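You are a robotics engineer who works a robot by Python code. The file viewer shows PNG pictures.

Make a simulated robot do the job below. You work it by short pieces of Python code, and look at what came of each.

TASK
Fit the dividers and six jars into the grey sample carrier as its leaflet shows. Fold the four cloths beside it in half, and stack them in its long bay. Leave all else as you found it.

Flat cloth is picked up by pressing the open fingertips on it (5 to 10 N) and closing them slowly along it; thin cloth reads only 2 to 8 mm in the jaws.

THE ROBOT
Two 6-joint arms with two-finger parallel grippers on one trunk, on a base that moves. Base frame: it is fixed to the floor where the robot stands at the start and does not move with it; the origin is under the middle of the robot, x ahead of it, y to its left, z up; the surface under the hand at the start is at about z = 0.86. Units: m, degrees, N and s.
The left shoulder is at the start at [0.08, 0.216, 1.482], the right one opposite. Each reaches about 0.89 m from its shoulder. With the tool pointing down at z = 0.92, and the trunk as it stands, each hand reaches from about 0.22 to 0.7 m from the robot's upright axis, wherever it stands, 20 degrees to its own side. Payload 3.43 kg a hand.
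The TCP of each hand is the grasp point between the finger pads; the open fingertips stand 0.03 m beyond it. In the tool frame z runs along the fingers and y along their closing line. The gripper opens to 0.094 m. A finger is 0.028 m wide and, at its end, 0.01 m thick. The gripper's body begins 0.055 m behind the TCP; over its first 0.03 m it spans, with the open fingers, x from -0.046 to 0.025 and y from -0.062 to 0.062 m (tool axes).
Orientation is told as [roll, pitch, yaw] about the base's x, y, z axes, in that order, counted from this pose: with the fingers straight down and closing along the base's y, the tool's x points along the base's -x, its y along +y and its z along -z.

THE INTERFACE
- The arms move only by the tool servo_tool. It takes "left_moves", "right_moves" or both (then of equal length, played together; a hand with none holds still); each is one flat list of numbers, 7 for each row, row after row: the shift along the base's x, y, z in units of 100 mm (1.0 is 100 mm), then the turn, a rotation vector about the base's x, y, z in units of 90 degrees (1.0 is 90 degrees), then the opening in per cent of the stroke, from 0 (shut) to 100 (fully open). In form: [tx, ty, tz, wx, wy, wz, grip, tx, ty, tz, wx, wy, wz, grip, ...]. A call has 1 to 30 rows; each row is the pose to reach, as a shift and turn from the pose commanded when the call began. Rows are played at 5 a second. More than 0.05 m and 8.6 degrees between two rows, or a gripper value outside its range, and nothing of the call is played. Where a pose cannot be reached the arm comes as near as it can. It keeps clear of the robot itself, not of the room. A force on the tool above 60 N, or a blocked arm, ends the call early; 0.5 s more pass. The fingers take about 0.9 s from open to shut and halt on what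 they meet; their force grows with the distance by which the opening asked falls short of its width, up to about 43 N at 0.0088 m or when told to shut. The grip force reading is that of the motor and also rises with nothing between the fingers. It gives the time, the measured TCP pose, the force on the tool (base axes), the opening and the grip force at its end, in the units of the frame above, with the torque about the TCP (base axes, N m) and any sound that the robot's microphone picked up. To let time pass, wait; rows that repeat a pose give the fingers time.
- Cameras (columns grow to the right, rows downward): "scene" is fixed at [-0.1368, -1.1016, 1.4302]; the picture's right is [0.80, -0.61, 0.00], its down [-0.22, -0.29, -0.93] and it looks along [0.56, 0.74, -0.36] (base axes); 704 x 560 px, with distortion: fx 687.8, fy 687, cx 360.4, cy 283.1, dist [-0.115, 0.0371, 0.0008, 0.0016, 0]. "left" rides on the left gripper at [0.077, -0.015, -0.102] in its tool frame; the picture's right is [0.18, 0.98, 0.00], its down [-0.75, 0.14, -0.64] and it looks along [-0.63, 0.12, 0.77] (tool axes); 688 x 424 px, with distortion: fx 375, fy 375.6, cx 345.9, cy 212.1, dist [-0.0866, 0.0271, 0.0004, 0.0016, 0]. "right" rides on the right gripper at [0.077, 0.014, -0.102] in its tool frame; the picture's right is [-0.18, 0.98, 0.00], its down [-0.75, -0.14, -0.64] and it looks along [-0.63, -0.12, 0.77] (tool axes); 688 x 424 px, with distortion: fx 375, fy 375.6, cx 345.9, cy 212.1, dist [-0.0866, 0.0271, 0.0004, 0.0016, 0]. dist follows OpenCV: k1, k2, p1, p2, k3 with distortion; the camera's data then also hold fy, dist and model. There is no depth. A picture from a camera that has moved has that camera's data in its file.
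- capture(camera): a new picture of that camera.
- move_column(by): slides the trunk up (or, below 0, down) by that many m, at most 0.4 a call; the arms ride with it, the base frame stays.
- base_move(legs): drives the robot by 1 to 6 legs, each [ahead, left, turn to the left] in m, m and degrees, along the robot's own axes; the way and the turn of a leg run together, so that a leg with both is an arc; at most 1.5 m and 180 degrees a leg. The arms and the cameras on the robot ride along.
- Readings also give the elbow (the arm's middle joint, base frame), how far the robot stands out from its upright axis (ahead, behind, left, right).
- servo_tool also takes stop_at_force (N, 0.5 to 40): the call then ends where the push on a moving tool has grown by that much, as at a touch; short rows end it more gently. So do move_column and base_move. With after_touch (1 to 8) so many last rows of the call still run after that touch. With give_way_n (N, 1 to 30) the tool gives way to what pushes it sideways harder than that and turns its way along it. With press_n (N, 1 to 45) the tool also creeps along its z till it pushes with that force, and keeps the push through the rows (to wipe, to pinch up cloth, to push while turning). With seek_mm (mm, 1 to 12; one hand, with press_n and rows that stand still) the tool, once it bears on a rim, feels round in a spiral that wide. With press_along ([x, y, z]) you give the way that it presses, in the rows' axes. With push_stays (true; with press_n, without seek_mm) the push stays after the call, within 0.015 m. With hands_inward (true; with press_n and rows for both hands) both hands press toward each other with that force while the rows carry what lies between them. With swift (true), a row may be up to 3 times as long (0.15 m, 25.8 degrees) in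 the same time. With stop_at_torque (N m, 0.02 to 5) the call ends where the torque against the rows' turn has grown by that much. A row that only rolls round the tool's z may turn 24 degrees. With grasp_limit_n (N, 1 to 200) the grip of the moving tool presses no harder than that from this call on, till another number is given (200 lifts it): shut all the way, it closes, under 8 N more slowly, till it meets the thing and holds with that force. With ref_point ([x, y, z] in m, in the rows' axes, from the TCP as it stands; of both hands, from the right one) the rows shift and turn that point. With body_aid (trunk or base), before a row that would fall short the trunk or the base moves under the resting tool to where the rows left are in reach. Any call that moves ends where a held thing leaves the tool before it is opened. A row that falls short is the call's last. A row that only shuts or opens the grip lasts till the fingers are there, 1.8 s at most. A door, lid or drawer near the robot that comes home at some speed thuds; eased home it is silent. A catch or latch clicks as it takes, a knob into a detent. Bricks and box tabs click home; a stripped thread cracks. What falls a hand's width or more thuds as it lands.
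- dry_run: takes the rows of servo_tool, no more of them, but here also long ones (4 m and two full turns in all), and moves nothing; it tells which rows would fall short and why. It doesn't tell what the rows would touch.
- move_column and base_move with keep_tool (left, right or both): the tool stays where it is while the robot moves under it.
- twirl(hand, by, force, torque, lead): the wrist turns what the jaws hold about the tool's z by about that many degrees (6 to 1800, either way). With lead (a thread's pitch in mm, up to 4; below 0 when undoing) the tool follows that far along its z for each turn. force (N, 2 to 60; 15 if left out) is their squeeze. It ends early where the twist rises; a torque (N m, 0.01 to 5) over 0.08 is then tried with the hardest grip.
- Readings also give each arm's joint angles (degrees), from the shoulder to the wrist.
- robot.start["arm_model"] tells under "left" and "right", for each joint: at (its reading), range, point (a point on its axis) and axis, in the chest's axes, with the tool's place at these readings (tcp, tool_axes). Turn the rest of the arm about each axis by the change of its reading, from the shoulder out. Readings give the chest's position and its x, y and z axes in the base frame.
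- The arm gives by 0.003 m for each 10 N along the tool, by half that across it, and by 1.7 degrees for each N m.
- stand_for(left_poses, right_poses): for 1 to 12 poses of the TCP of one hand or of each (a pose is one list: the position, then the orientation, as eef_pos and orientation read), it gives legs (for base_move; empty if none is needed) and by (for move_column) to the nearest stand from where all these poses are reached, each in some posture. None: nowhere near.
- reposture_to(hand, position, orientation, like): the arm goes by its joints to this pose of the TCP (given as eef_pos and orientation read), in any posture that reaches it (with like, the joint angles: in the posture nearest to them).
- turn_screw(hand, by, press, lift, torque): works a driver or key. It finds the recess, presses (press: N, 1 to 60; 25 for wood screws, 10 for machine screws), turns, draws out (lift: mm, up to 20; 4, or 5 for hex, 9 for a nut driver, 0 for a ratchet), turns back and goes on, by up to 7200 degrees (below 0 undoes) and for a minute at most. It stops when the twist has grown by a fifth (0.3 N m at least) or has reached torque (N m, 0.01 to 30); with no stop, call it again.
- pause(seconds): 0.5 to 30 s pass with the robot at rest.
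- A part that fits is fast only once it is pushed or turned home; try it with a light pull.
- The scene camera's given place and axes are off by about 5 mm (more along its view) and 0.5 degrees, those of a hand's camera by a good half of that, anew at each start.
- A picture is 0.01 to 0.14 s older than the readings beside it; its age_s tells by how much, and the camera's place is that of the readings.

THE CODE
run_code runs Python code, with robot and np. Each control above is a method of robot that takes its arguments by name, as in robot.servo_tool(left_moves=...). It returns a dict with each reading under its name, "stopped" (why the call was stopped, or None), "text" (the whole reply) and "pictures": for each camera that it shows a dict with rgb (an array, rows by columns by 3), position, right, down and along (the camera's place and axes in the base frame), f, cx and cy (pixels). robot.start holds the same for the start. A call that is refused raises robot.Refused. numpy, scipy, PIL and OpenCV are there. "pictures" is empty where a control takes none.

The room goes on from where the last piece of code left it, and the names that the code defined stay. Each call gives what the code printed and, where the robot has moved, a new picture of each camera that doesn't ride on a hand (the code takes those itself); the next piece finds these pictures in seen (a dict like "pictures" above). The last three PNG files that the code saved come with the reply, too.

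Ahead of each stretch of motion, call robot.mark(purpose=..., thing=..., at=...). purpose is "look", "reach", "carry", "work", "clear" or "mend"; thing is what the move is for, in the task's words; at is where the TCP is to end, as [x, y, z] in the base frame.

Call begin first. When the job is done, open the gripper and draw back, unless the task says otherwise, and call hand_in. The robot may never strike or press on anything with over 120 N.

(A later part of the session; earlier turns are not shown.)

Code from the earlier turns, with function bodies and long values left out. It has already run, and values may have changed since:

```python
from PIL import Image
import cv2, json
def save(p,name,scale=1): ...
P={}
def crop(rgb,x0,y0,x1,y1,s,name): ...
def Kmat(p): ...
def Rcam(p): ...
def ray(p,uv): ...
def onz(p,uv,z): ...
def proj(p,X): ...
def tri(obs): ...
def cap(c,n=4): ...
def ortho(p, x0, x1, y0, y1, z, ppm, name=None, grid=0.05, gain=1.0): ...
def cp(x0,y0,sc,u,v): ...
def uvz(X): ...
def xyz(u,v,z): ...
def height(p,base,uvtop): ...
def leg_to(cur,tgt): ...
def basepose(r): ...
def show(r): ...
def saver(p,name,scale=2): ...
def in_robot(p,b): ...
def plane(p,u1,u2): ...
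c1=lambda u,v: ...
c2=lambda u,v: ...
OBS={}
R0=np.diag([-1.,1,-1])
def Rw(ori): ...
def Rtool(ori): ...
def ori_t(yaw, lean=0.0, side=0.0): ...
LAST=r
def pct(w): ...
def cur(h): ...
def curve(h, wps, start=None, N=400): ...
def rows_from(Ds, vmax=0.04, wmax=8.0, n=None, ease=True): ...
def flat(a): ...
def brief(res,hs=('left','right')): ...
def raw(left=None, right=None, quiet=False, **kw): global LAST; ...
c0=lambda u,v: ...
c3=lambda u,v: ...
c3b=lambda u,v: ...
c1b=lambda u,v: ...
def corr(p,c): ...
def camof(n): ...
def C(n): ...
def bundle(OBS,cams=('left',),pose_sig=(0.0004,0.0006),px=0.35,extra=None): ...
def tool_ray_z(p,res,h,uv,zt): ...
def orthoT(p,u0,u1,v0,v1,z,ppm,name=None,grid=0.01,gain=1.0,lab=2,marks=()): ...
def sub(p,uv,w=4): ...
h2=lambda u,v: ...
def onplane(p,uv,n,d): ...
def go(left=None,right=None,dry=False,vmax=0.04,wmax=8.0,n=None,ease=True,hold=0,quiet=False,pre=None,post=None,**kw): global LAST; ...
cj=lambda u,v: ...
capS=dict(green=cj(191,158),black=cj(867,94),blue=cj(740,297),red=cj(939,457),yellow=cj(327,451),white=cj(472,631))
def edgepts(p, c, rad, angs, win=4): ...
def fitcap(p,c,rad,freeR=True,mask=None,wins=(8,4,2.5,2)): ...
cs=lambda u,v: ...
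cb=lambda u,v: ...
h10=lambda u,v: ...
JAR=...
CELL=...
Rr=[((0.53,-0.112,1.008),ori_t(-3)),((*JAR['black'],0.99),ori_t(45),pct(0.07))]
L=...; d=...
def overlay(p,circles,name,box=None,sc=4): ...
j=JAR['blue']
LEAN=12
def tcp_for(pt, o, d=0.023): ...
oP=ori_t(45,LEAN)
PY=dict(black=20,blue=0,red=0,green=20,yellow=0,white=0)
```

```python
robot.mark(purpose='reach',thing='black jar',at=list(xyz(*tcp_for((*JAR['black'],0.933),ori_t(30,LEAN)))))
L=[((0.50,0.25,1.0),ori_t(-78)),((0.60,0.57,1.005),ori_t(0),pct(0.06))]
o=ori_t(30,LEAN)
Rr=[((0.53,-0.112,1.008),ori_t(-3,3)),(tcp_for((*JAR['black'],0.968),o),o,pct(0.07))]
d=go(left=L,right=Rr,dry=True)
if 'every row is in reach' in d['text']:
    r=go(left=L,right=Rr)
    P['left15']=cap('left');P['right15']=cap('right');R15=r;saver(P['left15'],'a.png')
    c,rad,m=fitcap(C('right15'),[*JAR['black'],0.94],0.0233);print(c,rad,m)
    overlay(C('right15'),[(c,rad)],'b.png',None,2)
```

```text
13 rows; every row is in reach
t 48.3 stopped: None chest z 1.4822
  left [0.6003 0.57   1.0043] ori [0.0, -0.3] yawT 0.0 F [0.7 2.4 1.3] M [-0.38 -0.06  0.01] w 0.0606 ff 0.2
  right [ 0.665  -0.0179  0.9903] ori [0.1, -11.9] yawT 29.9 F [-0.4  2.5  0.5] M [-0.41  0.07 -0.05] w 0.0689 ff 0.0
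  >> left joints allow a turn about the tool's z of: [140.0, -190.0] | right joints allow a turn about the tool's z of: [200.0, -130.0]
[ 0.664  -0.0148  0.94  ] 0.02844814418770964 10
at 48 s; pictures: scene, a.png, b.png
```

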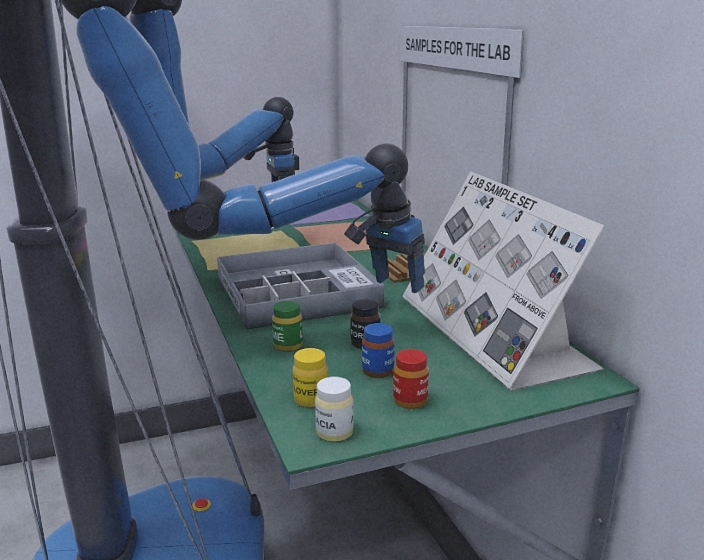

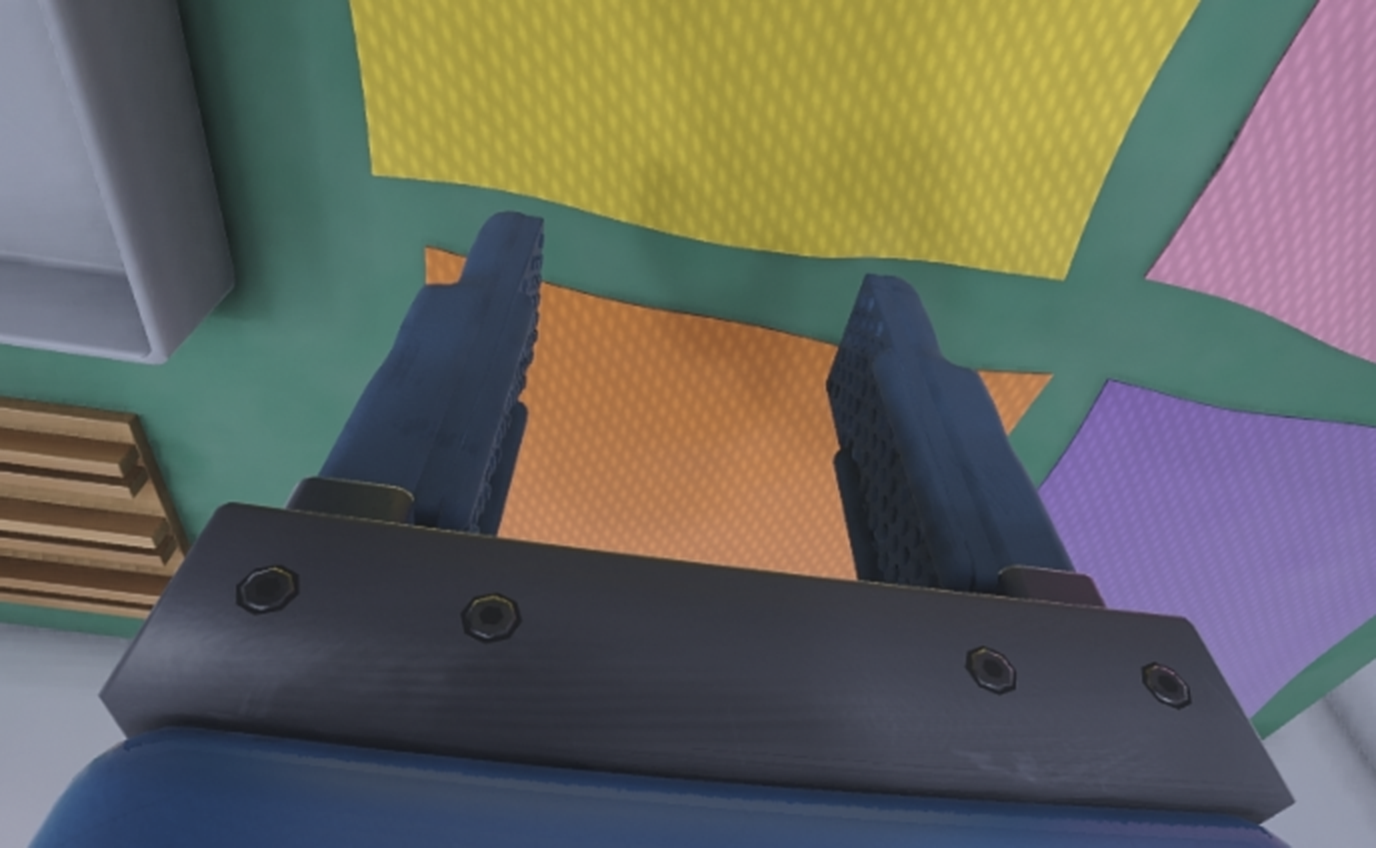

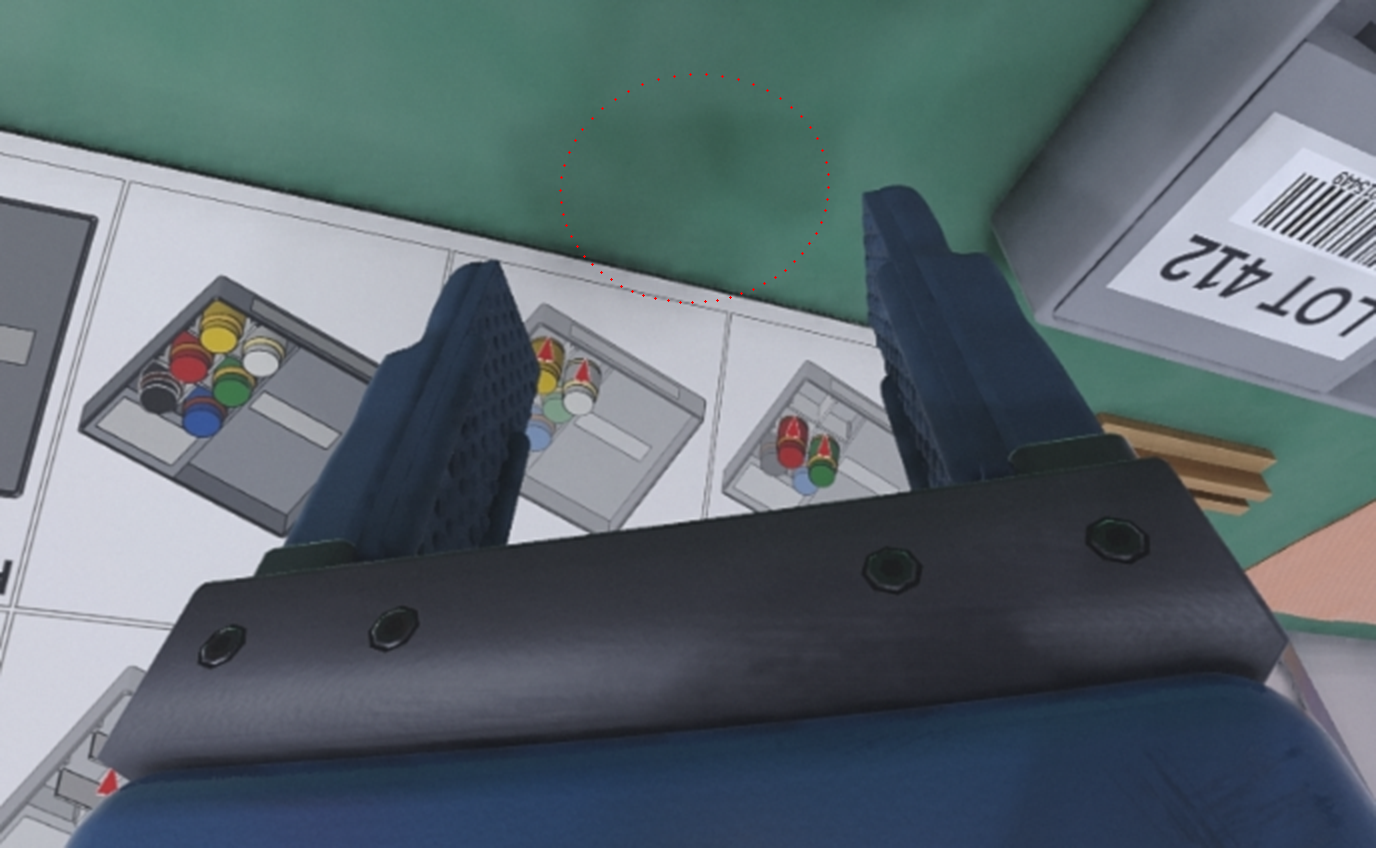

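```python
P['scene15']=cap('scene',10)
crop(P['scene15']['rgb'],255,280,450,450,6,'a.png')
df=np.abs(P['scene15']['rgb'].astype(float)-P['scene14']['rgb']).sum(2)
Image.fromarray(np.clip(df*3,0,255).astype(np.uint8)).resize((1408,1120)).save('b.png')
print(r['text'])
```

```text
t: 48.3
left_eef_pos: [0.7362, 0.3786, 1.0043]
left_orientation: [0.0, -0.3, -16.3]
left_wrist_force: [1.3, 2.1, 1.3]
left_moment: [-0.38, 0.05, 0.01]
left_gripper_width: 0.0606
left_finger_force: 0.2
left_joint angles: [42.0, -3.5, 0.0, 116.7, 0.1, -113.0, -26.5]
left_elbow: [0.434, 0.324, 1.118]
right_eef_pos: [0.6333, -0.2038, 0.9903]
right_orientation: [0.1, -11.9, 13.6]
right_wrist_force: [0.3, 2.5, 0.5]
right_moment: [-0.37, 0.18, -0.05]
right_gripper_width: 0.0689
right_finger_force: 0.0
right_joint angles: [-8.9, 13.1, 0.0, 93.1, 7.1, -96.6, -35.0]
right_elbow: [0.302, -0.092, 1.138]
left joints allow a turn about the tool's z of: [140.0, -190.0]
right joints allow a turn about the tool's z of: [200.0, -130.0]
trunk travel left (down, up): [-0.814, 0.026]
robot x, y, heading: [0.2387, 0.1814, -31.6]
stands out: [0.58, 0.41, 0.48, 0.33]
chest position: [0.2379, 0.1798, 1.4822]
chest axes: [[0.8508, -0.5254, -0.0001], [0.5254, 0.8508, -0.0001], [0.0001, 0.0, 1.0]]
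at 48 s; pictures: a.png, b.png
```

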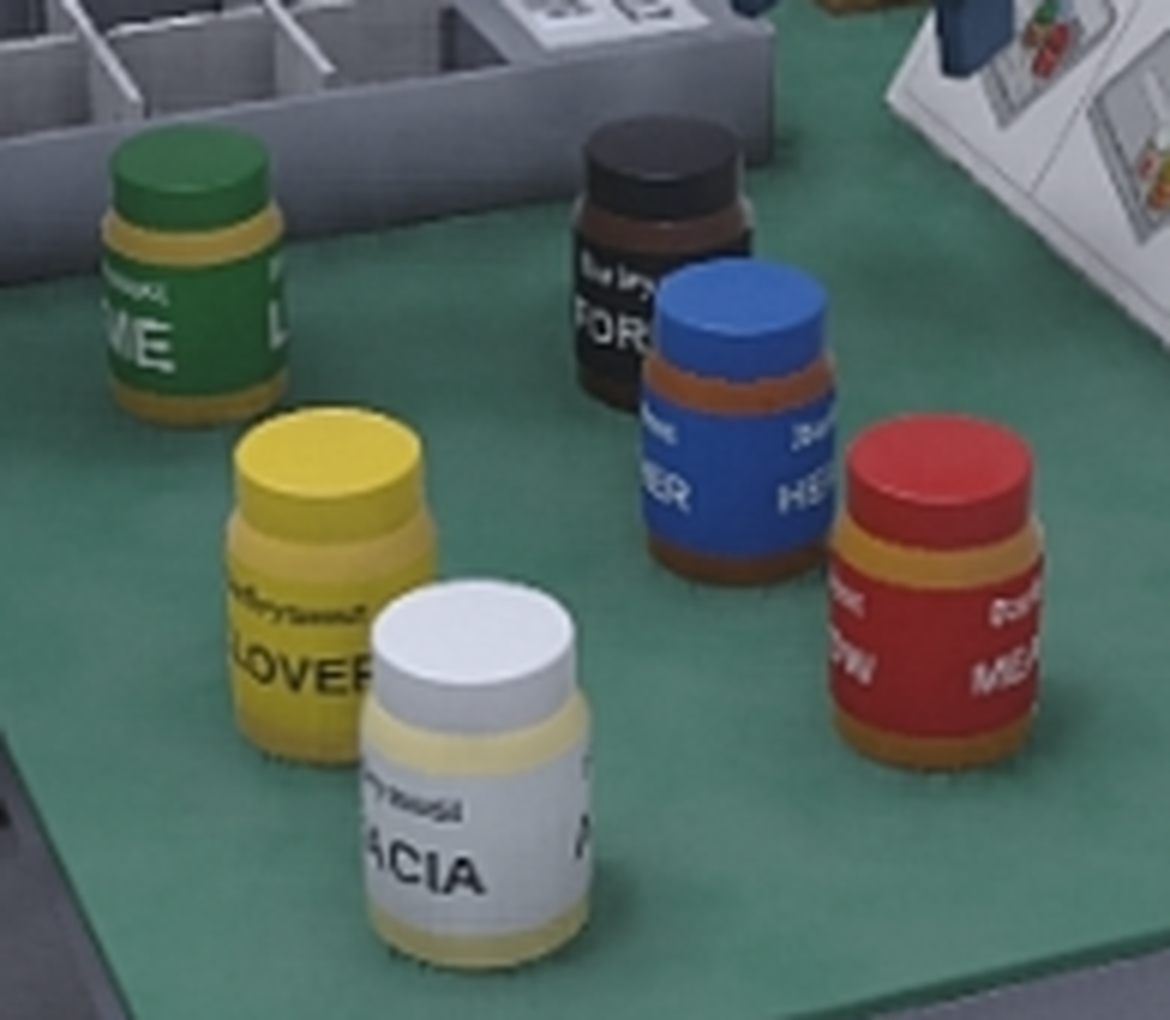

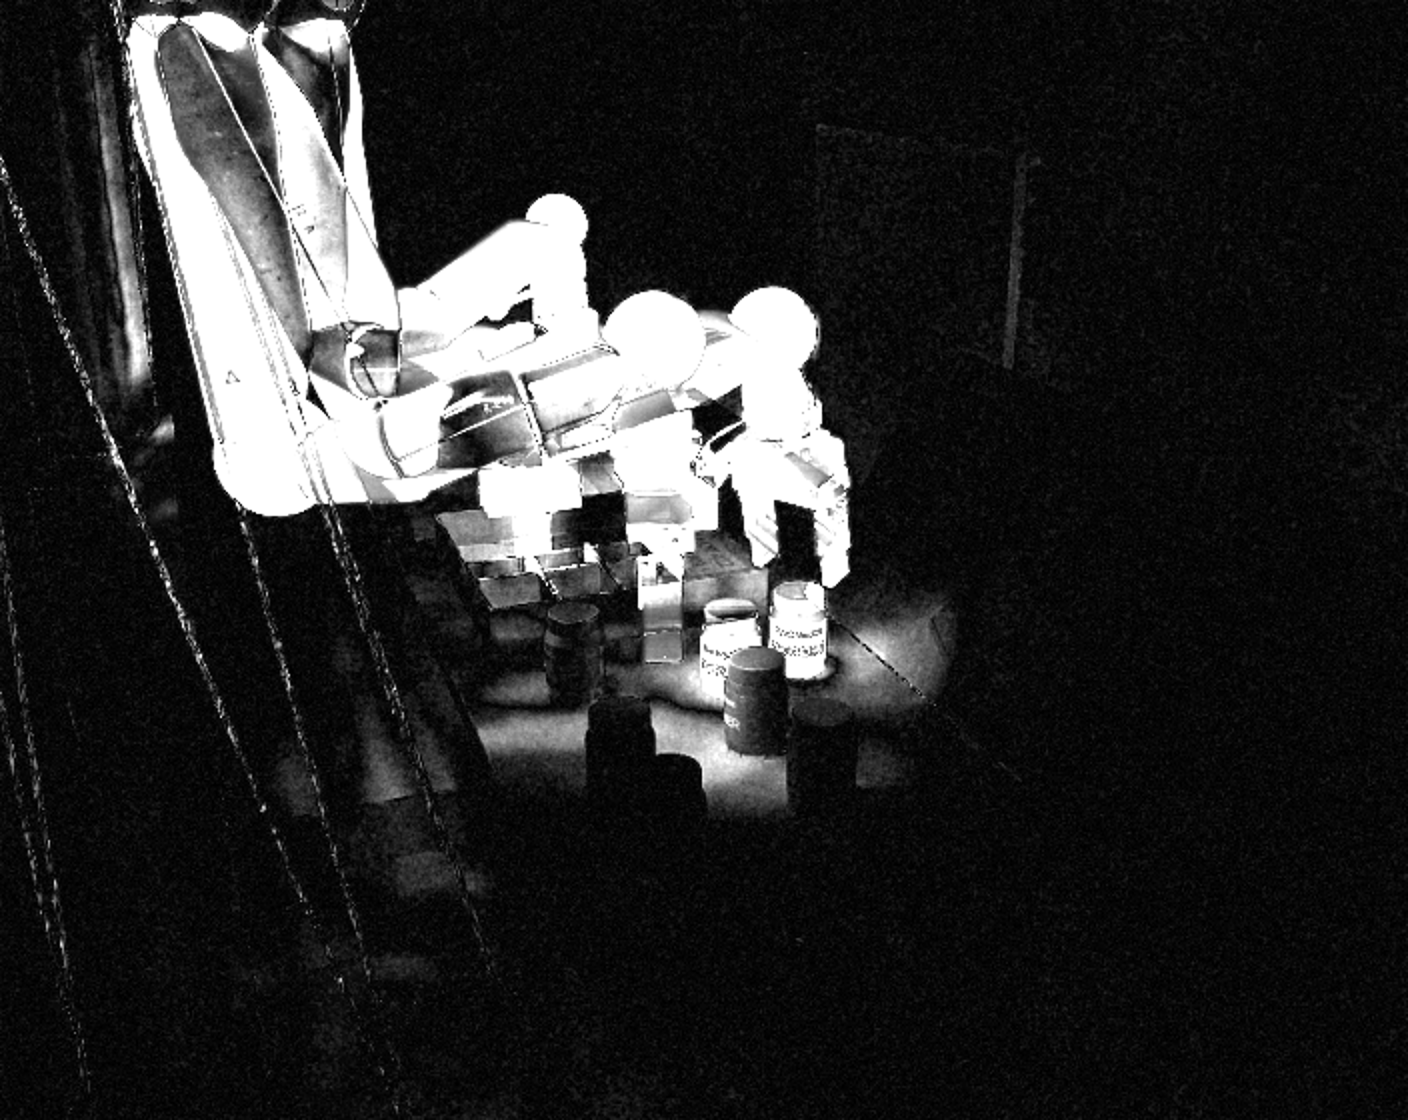

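```python
p=P['right15']
OBS['lab_nr'].append(('right15',sub(p,h2(1275,113),3)))
OBS['lab_fr'].append(('right15',sub(p,h2(1107,289),3)))
OBS['lab_fl'].append(('right15',sub(p,h2(1347,359),3)))
OBS['leaf_bl'].append(('scene15',cj(887,101)))
import io,contextlib
with contextlib.redirect_stdout(io.StringIO()) as f: X=bundle(OBS,cams=('left','right','scene'))
print('\n'.join([x for x in f.getvalue().split('\n') if x.startswith(('left','right','scene','cap','lab','leaf','{'))]))
S=C('scene15')
for k in ['blue','yellow','white','green']: JAR[k]=tuple(uvz(X['cap_'+k])[:2])
ZC=np.mean([X['cap_'+k][2] for k in ['blue','yellow','white','green','black']]);print(ZC)
JAR['red']=tuple(uvz(onz(S,capS['red'],ZC))[:2])
JAR['black']=tuple(uvz(onz(S,cj(663,147),ZC))[:2]);print(JAR)
robot.mark(purpose='reach',thing='black jar',at=list(xyz(*tcp_for((*JAR['black'],0.933),o))))
r=go(right=[(tcp_for((*JAR['black'],0.965),o),o,pct(0.07))],vmax=0.03)
P['right16']=cap('right');R16=r
c,rad,m=fitcap(C('right16'),[*JAR['black'],ZC],0.0233);print(c,rad,m)
overlay(C('right16'),[(c,rad)],'b.png',None,2)
```

```text
left mm [-0.6357 -0.8037  2.2694] deg [-0.0451  0.0797 -0.2198] sd [0.4339 1.0997 1.2643] [0.0827 0.0872 0.0724]
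right mm [0.9602 3.249  0.2646] deg [ 0.1044  0.1525 -0.3963] sd [0.8804 1.3482 1.1761] [0.1899 0.156  0.1479]
scene mm [-1.5559 -0.7574  1.3506] deg [ 0.1415 -0.0777  0.019 ] sd [2.6734 3.0368 3.4593] [0.1197 0.1075 0.1973]
{'left0': [0.1, -0.1, 0.1], 'left1': [-0.1, -0.2, 0.1], 'left10': [-0.1, 0.1, 0.0], 'left2': [0.3, 0.0, 0.3], 'left3': [-0.1, 0.1, -0.2], 'left6': [-0.1, -0.0, -0.3], 'left7': [-0.1, 0.2, 0.1], 'right0': [-0.1, -0.1, -0.1], 'right1': [-0.2, -0.2, -0.1], 'right15': [-0.0, 0.2, -0.0], 'right2': [0.3, 0.2, 0.2]}
leaf_bl [0.7472 0.1409 0.8646] [[-0.5, -0.5], [1.0, 0.4], [-0.4, 0.0]]
lab_fr [0.6715 0.1195 0.9132] [[0.1, -0.3], [0.0, -0.5], [-0.1, 0.1], [-0.1, 0.2], [-0.1, 0.6]]
lab_fl [0.6714 0.2295 0.9132] [[0.2, 0.1], [-0.3, -0.3], [-0.4, 0.0], [-0.3, 0.1], [-0.1, 0.4]]
lab_nl [0.6115 0.2293 0.9134] [[0.5, -0.4], [-0.3, 0.3], [0.0, 0.2]]
lab_nr [0.6115 0.1194 0.9131] [[0.2, -0.1], [0.0, 0.1], [-0.3, 0.1], [0.2, -0.0], [-0.2, 0.2], [0.1, 0.4]]
cap_blue [ 0.576  -0.1377  0.94  ] [[-0.5, -0.3], [0.6, 0.2], [0.1, -0.1]]
cap_yellow [ 0.4416 -0.1859  0.9402] [[-0.2, -0.4], [-0.5, -0.4], [0.9, 0.5], [0.1, -0.1]]
cap_white [ 0.4464 -0.2858  0.94  ] [[-0.3, -0.3], [-0.6, -0.4], [1.0, 0.5], [-0.1, -0.0]]
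cap_black [ 0.6687 -0.0153  0.9393] [[-0.6, 0.1], [-0.1, 0.1]]
cap_green [0.46   0.0143 0.9381] [[-0.0, -0.2], [-0.1, 0.0]]
0.9395274622337777
{'black': (np.float64(0.5945699801119236), np.float64(-0.03138514374152327)), 'blue': (np.float64(0.5759682850777403), np.float64(-0.13771875294346017)), 'red': (np.float64(0.5872514709426028), np.float64(-0.2438850801683557)), 'green': (np.float64(0.4599747739128783), np.float64(0.014253501718698571)), 'yellow': (np.float64(0.4416280919457027), np.float64(-0.18592467287520245)), 'white': (np.float64(0.44643818766183374), np.float64(-0.28584103079320106))}
t 49.5 stopped: None chest z 1.4822
  right [ 0.5898 -0.0333  0.9878] ori [0.0, -12.0] yawT 29.9 F [0.8 0.5 0.1] M [-0.09  0.2  -0.08] w 0.0689 ff 0.0
  >> right joints allow a turn about the tool's z of: [210.0, -130.0]
[ 0.5945 -0.0314  0.9395] 0.023442332897155735 76
at 49 s; pictures: scene, b.png
```

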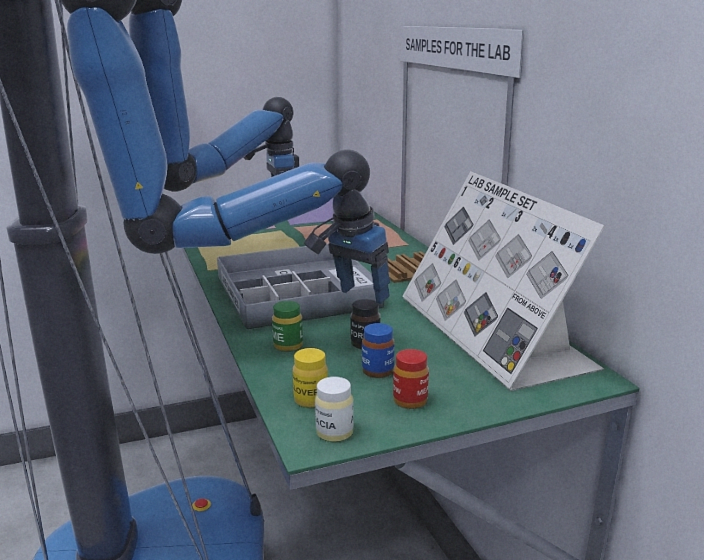

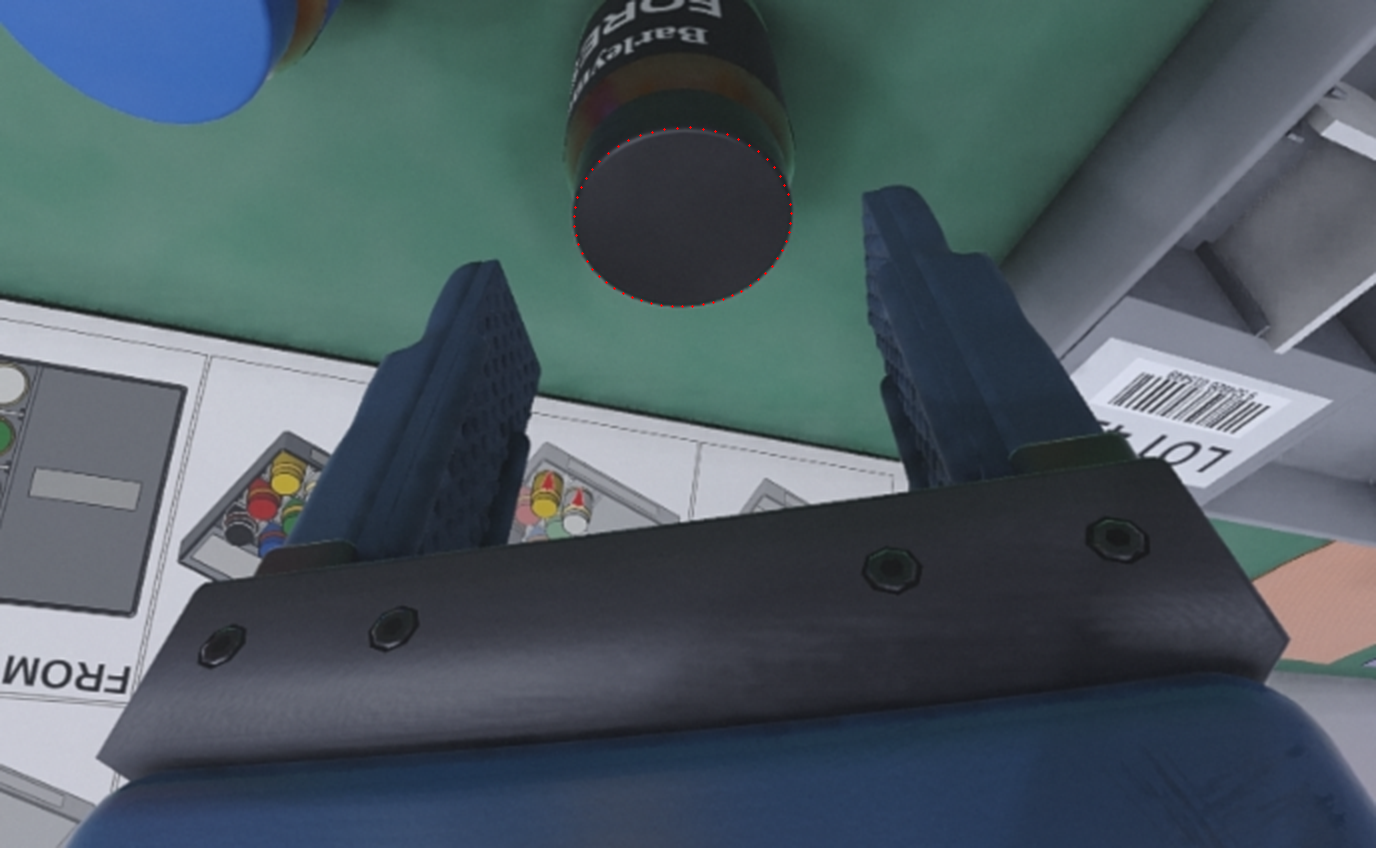

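```python
ZG=ZC-0.007
r=go(right=[(tcp_for((c[0],c[1],ZG),o),o)],vmax=0.02,post=0,grasp_limit_n=30)
P['right17']=cap('right');R17=r
c,rad,m=fitcap(C('right17'),[c[0],c[1],ZC],0.0233);print(c,rad,m)
overlay(C('right17'),[(c,rad)],'a.png',None,2)
```

```text
t 51.5 stopped: None chest z 1.4822
  right [ 0.5905 -0.0338  0.9551] ori [-0.2, -12.0] yawT 30.5 F [0.9 1.3 1.3] M [-0.15  0.33 -0.01] w 0.0476 ff 27.4
  >> right joints allow a turn about the tool's z of: [210.0, -130.0]
[ 0.5948 -0.0318  0.9395] 0.023535045980731233 58
at 52 s; pictures: scene, a.png
```

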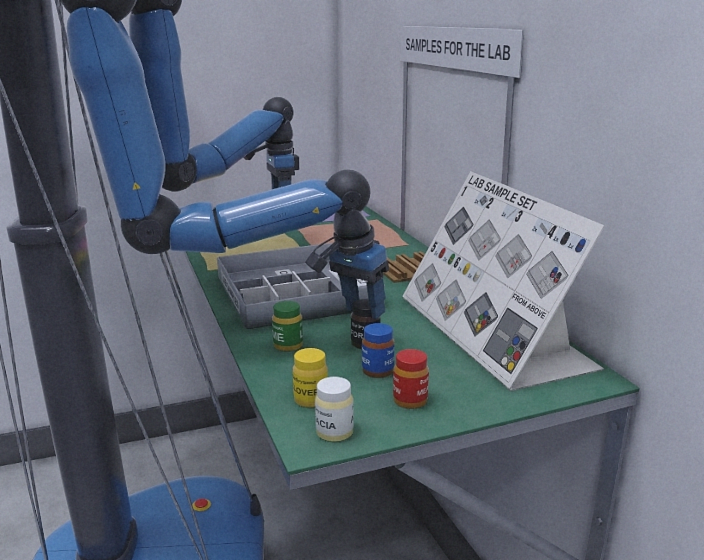

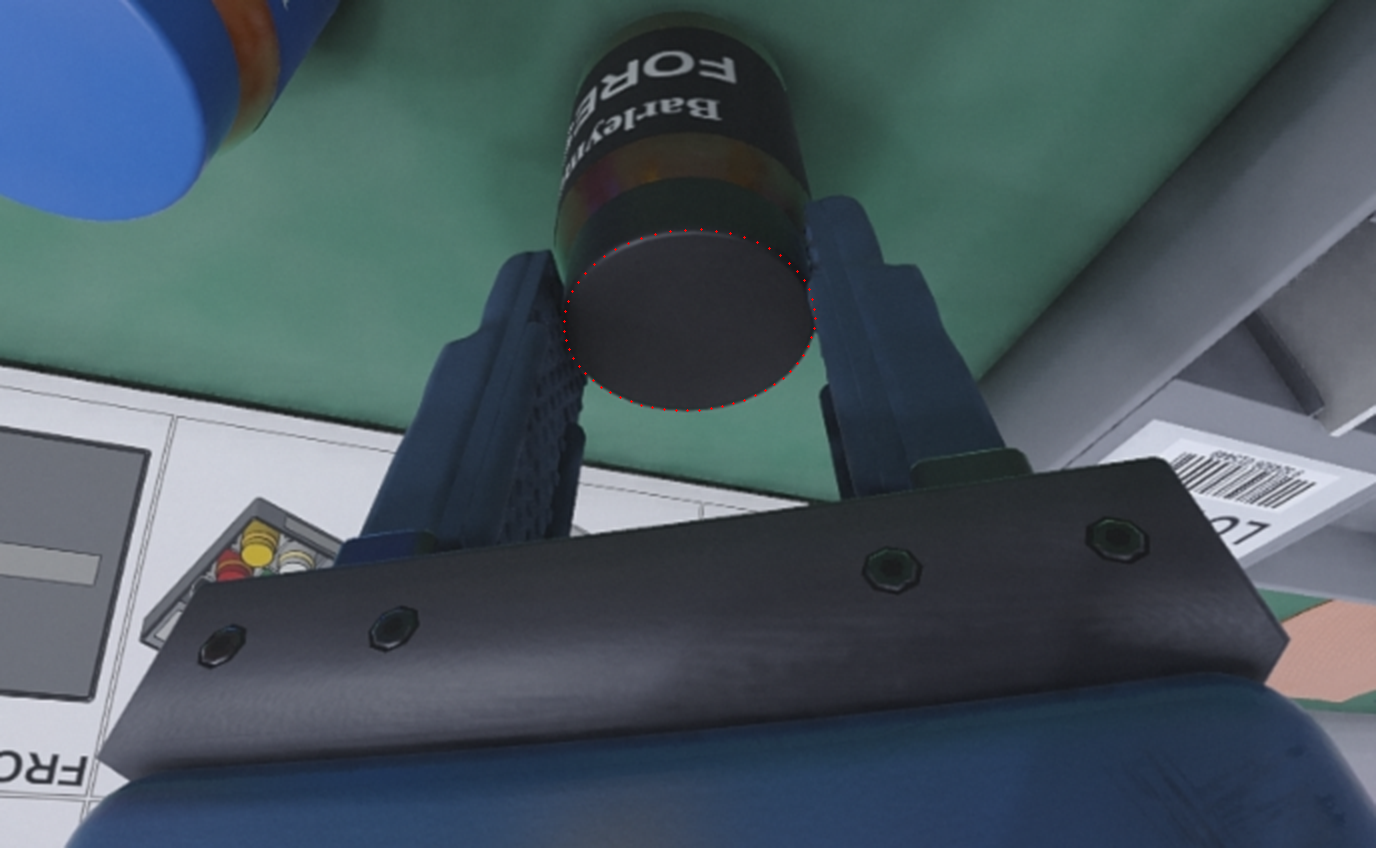

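```python
def to_tool(res,h,pt): return (xyz(*pt)-np.array(res[h+'_eef_pos']))@Rtool(res[h+'_orientation'])
def from_tool(res,h,q): return uvz(np.array(res[h+'_eef_pos'])+Rtool(res[h+'_orientation'])@q)
def tcp_q(pt,o,q): return tuple(np.array(pt)-uvz(o.as_matrix()@R0@q))
Q=to_tool(r,'right',c);print(Q)   # cap top centre in the tool frame
k='black'
robot.mark(purpose='carry',thing='black jar',at=list(xyz(*tcp_q((*CELL[k],ZC+0.007),oP,Q))))
r=go(right=[(tcp_q((c[0],c[1]+0.005,ZC+0.035),o,Q),),(tcp_q((0.585,0.04,ZC+0.075),o,Q),ori_t(36,LEAN)),(tcp_q((*CELL[k],ZC+0.072),oP,Q),oP)])
P['right18']=cap('right');R18=r
cc=from_tool(r,'right',Q);print(cc,fitcap(C('right18'),cc,0.0235))
overlay(C('right18'),[(cc,0.0235),((cc[0],cc[1],cc[2]-0.071),0.0272),((*CELL[k],0.92),0.03)],'a.png',None,2)
orthoT(C('right18'),0.48,0.68,0.08,0.28,0.92,5000,'b.png')
```

```text
[-0.0014 -0.0004  0.0162]
t 53.4 stopped: None chest z 1.4822
  right [0.5624 0.1388 1.0269] ori [0.1, -12.2] yawT 44.6 F [ 1.  -0.4 -2.1] M [-0.08  0.32  0.03] w 0.0473 ff 27.1
  >> right joints allow a turn about the tool's z of: [190.0, -140.0]
[0.5661 0.142  1.0113] (array([0.5659, 0.1421, 1.0113]), np.float64(0.0236158633112312), 57)
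at 53 s; pictures: scene, a.png, b.png
```

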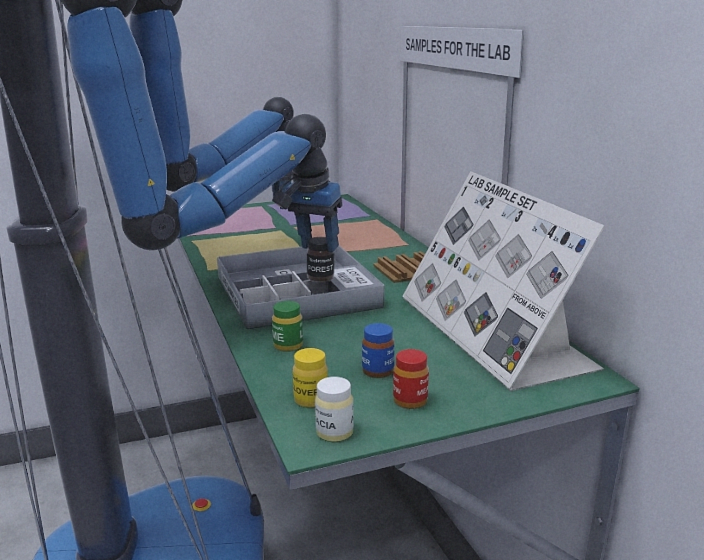

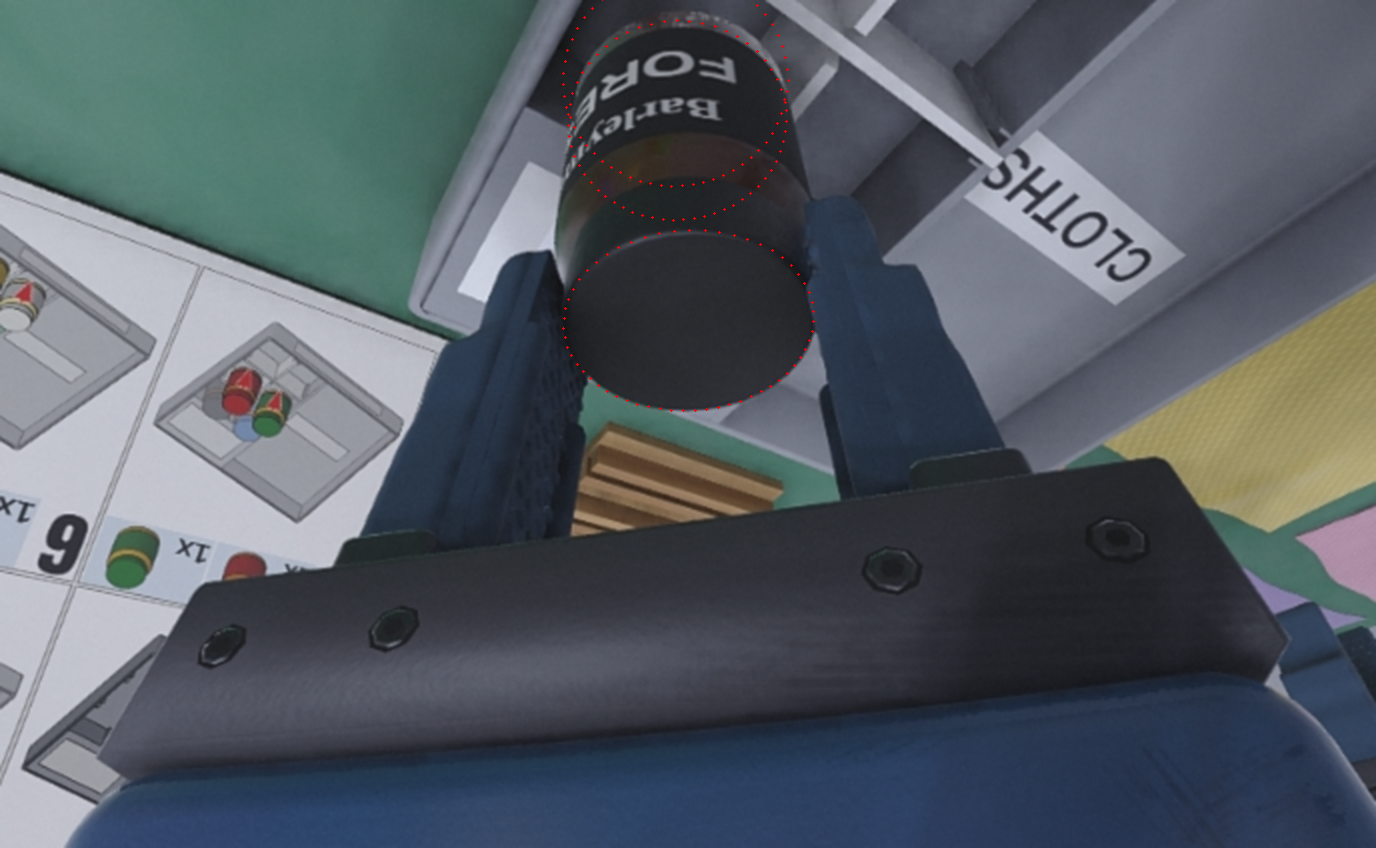

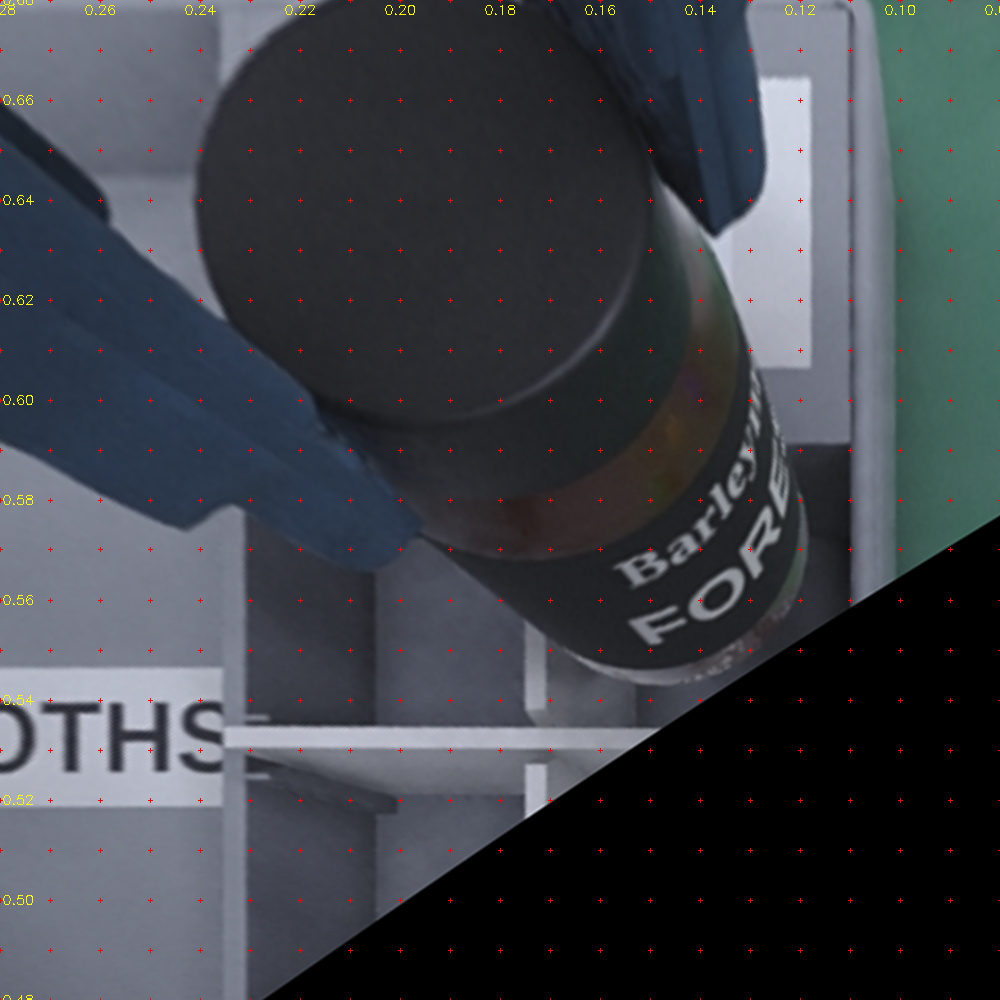

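```python
CELL=dict(black=(0.5657,0.1417),blue=(0.5657,0.2062),red=(0.5007,0.1417),green=(0.5007,0.2062),yellow=(0.4358,0.1417),white=(0.4358,0.2062))
r=go(right=[(tcp_q((*CELL[k],ZC+0.062),oP,Q),oP),(tcp_q((*CELL[k],ZC+0.002),oP,Q),)],vmax=0.008,stop_at_force=7)
print(from_tool(r,'right',Q))
P['right19']=cap('right');saver(P['right19'],'a.png')
```

```text
t 56.9 stopped: stopped in row 10 (right hand): the force on the tool changed by as much as was asked; the commanded pose now lies on the row's line, as far along as the tool got chest z 1.4821
  right [0.5622 0.1385 0.9633] ori [0.3, -12.1] yawT 45.0 F [ 1.3  1.4 -3.6] M [-0.2   0.21 -0.07] w 0.0473 ff 26.9
  >> right joints allow a turn about the tool's z of: [200.0, -140.0] | stopped in row 10 (right hand): the force on the tool changed by as much as was asked; the commanded pose now lies on the row's line, as far along as the tool got
[0.5658 0.1416 0.9477]
at 57 s; pictures: scene, a.png
```

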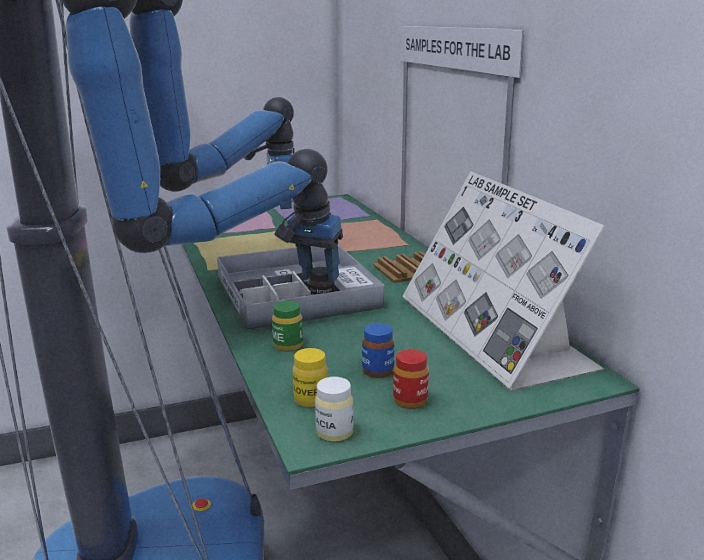

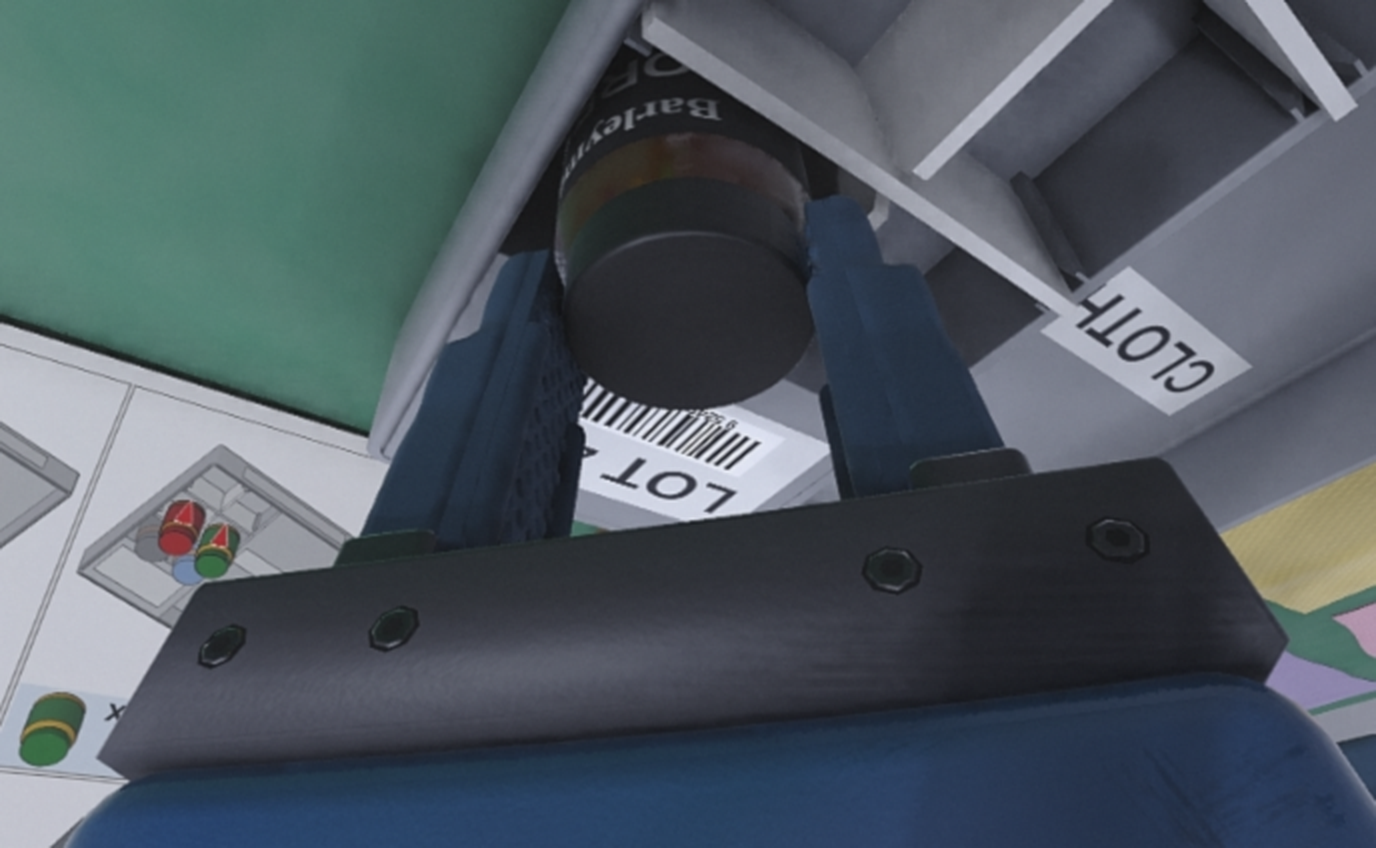

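```python
PY=dict(blue=15,red=5,green=30,yellow=0,white=0)
NP=[20]
def snap(h):
    n='%s%d'%(h,NP[0]);NP[0]+=1;P[n]=cap(h);return n
def release_jar(k):
    t=uvz(LAST['right_eef_pos'])
    robot.mark(purpose='clear',thing=k+' jar',at=list(xyz(t[0],t[1],0.997)))
    return go(right=[((t[0],t[1],0.997),)],pre=pct(0.056),ease=False,vmax=0.02,quiet=True)
def above_jar(k):
    o=ori_t(PY[k],LEAN);t=uvz(LAST['right_eef_pos']);e=np.array(tcp_for((*JAR[k],0.965),o))
    robot.mark(purpose='reach',thing=k+' jar',at=list(xyz(*tcp_for((*JAR[k],ZG),o))))
    m=(t+e)/2;m[2]=1.005
    r=go(right=[(tuple(m),ori_t((45+PY[k])/2,LEAN),pct(0.065)),(tuple(e),o,pct(0.07))])
    n=snap('right');c,rad,m=fitcap(C(n),[*JAR[k],ZC],0.0235);print(k,'expected',np.round(JAR[k],4),'seen',c,rad,m)
    overlay(C(n),[(c,rad)],'a.png',None,2)
    return c,rad,m
release_jar('black')
c,rad,m=above_jar('blue')
```

```text
t 60.4 stopped: None chest z 1.4822
  right [ 0.5715 -0.1392  0.9871] ori [0.1, -11.9] yawT 15.0 F [ 2.7  1.1 -0.2] M [-0.28  0.51 -0.05] w 0.0694 ff 0.0
  >> right joints allow a turn about the tool's z of: [210.0, -130.0]
blue expected [ 0.576  -0.1377] seen [ 0.5763 -0.1377  0.9395] 0.023494894351896438 77
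at 60 s; pictures: scene, a.png
```

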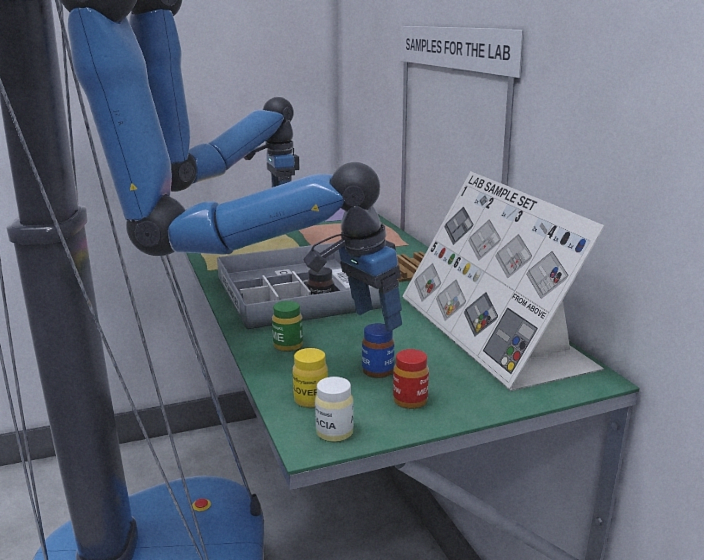

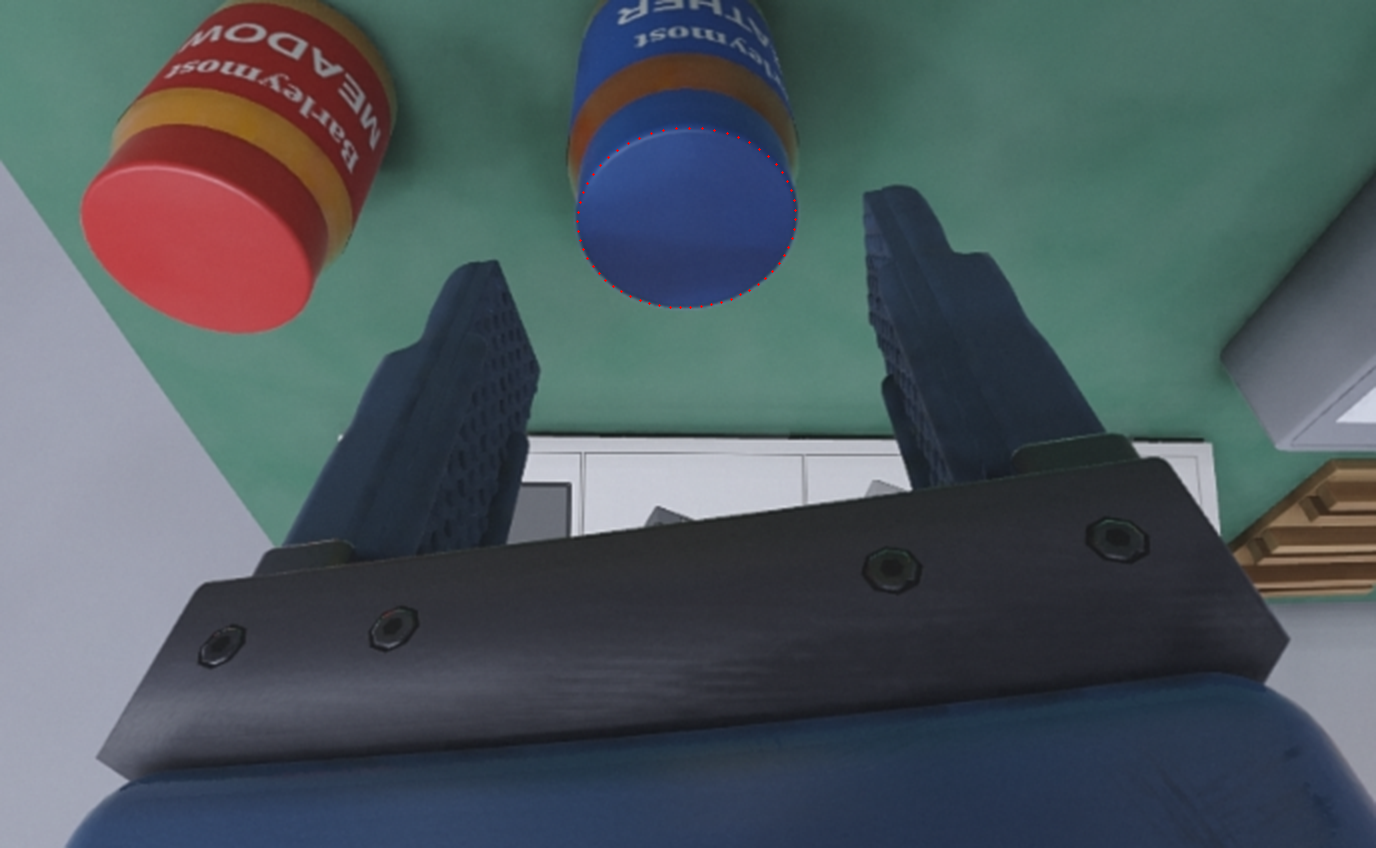

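```python
def grab_jar(k,c):
    global Q
    o=ori_t(PY[k],LEAN)
    r=go(right=[(tcp_for((c[0],c[1],ZG),o),o)],vmax=0.02,post=0,grasp_limit_n=30)
    n=snap('right');c2_,rad,m=fitcap(C(n),[c[0],c[1],ZC],0.0235,freeR=False);print('held',c2_,m)
    assert 0.045<r['right_gripper_width']<0.05 and np.linalg.norm(c2_-c)<0.004
    Q=to_tool(r,'right',c2_);return c2_
def carry_jar(k,c,H=0.098,via=None):
    o=ori_t(PY[k],LEAN);a=np.array(c[:2]);b=np.array(CELL[k]);dd=(b-a)/np.linalg.norm(b-a)
    robot.mark(purpose='carry',thing=k+' jar',at=list(xyz(*tcp_q((*CELL[k],ZC+0.008),oP,Q))))
    o1=ori_t(PY[k]+0.15*(45-PY[k]),LEAN)
    wp=[(tcp_q((*(a+dd*0.002),ZC+0.04),o,Q),),(tcp_q((*(a+dd*0.03),ZC+H-0.004),o1,Q),o1),(tcp_q((*(b-dd*0.015),ZC+H),oP,Q),oP),(tcp_q((*b,ZC+min(H-0.012,0.085)),oP,Q),),(tcp_q((*b,ZC+0.07),oP,Q),)]
    d=go(right=wp,dry=True);assert 'every row is in reach' in d['text']
    r=go(right=wp)
    n=snap('right');cc=from_tool(r,'right',Q);f=fitcap(C(n),cc,0.0235,freeR=False);print('cap at',cc,'seen',f,'cell',CELL[k])
    overlay(C(n),[(cc,0.0235),((cc[0],cc[1],cc[2]-0.071),0.0275)],'a.png',None,2)
    orthoT(C(n),CELL[k][0]-0.08,CELL[k][0]+0.12,0.08,0.28,0.92,4000,'b.png')
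    return np.linalg.norm(f[0][:2]-CELL[k])
def lower_jar(k):
    r=go(right=[(tcp_q((*CELL[k],ZC+0.062),oP,Q),oP),(tcp_q((*CELL[k],ZC+0.002),oP,Q),)],vmax=0.008,stop_at_force=7)
    cc=from_tool(r,'right',Q);print('cap ends at',cc);return cc
cc=grab_jar('blue',c)
print(carry_jar('blue',cc))
```

```text
t 63.5 stopped: None chest z 1.4822
  right [ 0.5719 -0.1391  0.9548] ori [0.1, -11.8] yawT 15.1 F [ 2.1  1.  -1.3] M [ 0.01  0.36 -0.01] w 0.0473 ff 25.5
  >> right joints allow a turn about the tool's z of: [210.0, -130.0]
held [ 0.5762 -0.1385  0.9395] 62
12 rows; every row is in reach
t 66.4 stopped: None chest z 1.4822
  right [0.5618 0.2033 1.0264] ori [0.1, -12.0] yawT 44.7 F [ 0.6  0.7 -0.5] M [-0.11  0.25 -0.05] w 0.0473 ff 25.7
  >> right joints allow a turn about the tool's z of: [190.0, -150.0]
cap at [0.5653 0.2059 1.0111] seen (array([0.5651, 0.2059, 1.0111]), 0.0235, 53) cell (0.5657, 0.2062)
0.0006842963809530777
at 66 s; pictures: scene, a.png, b.png
```

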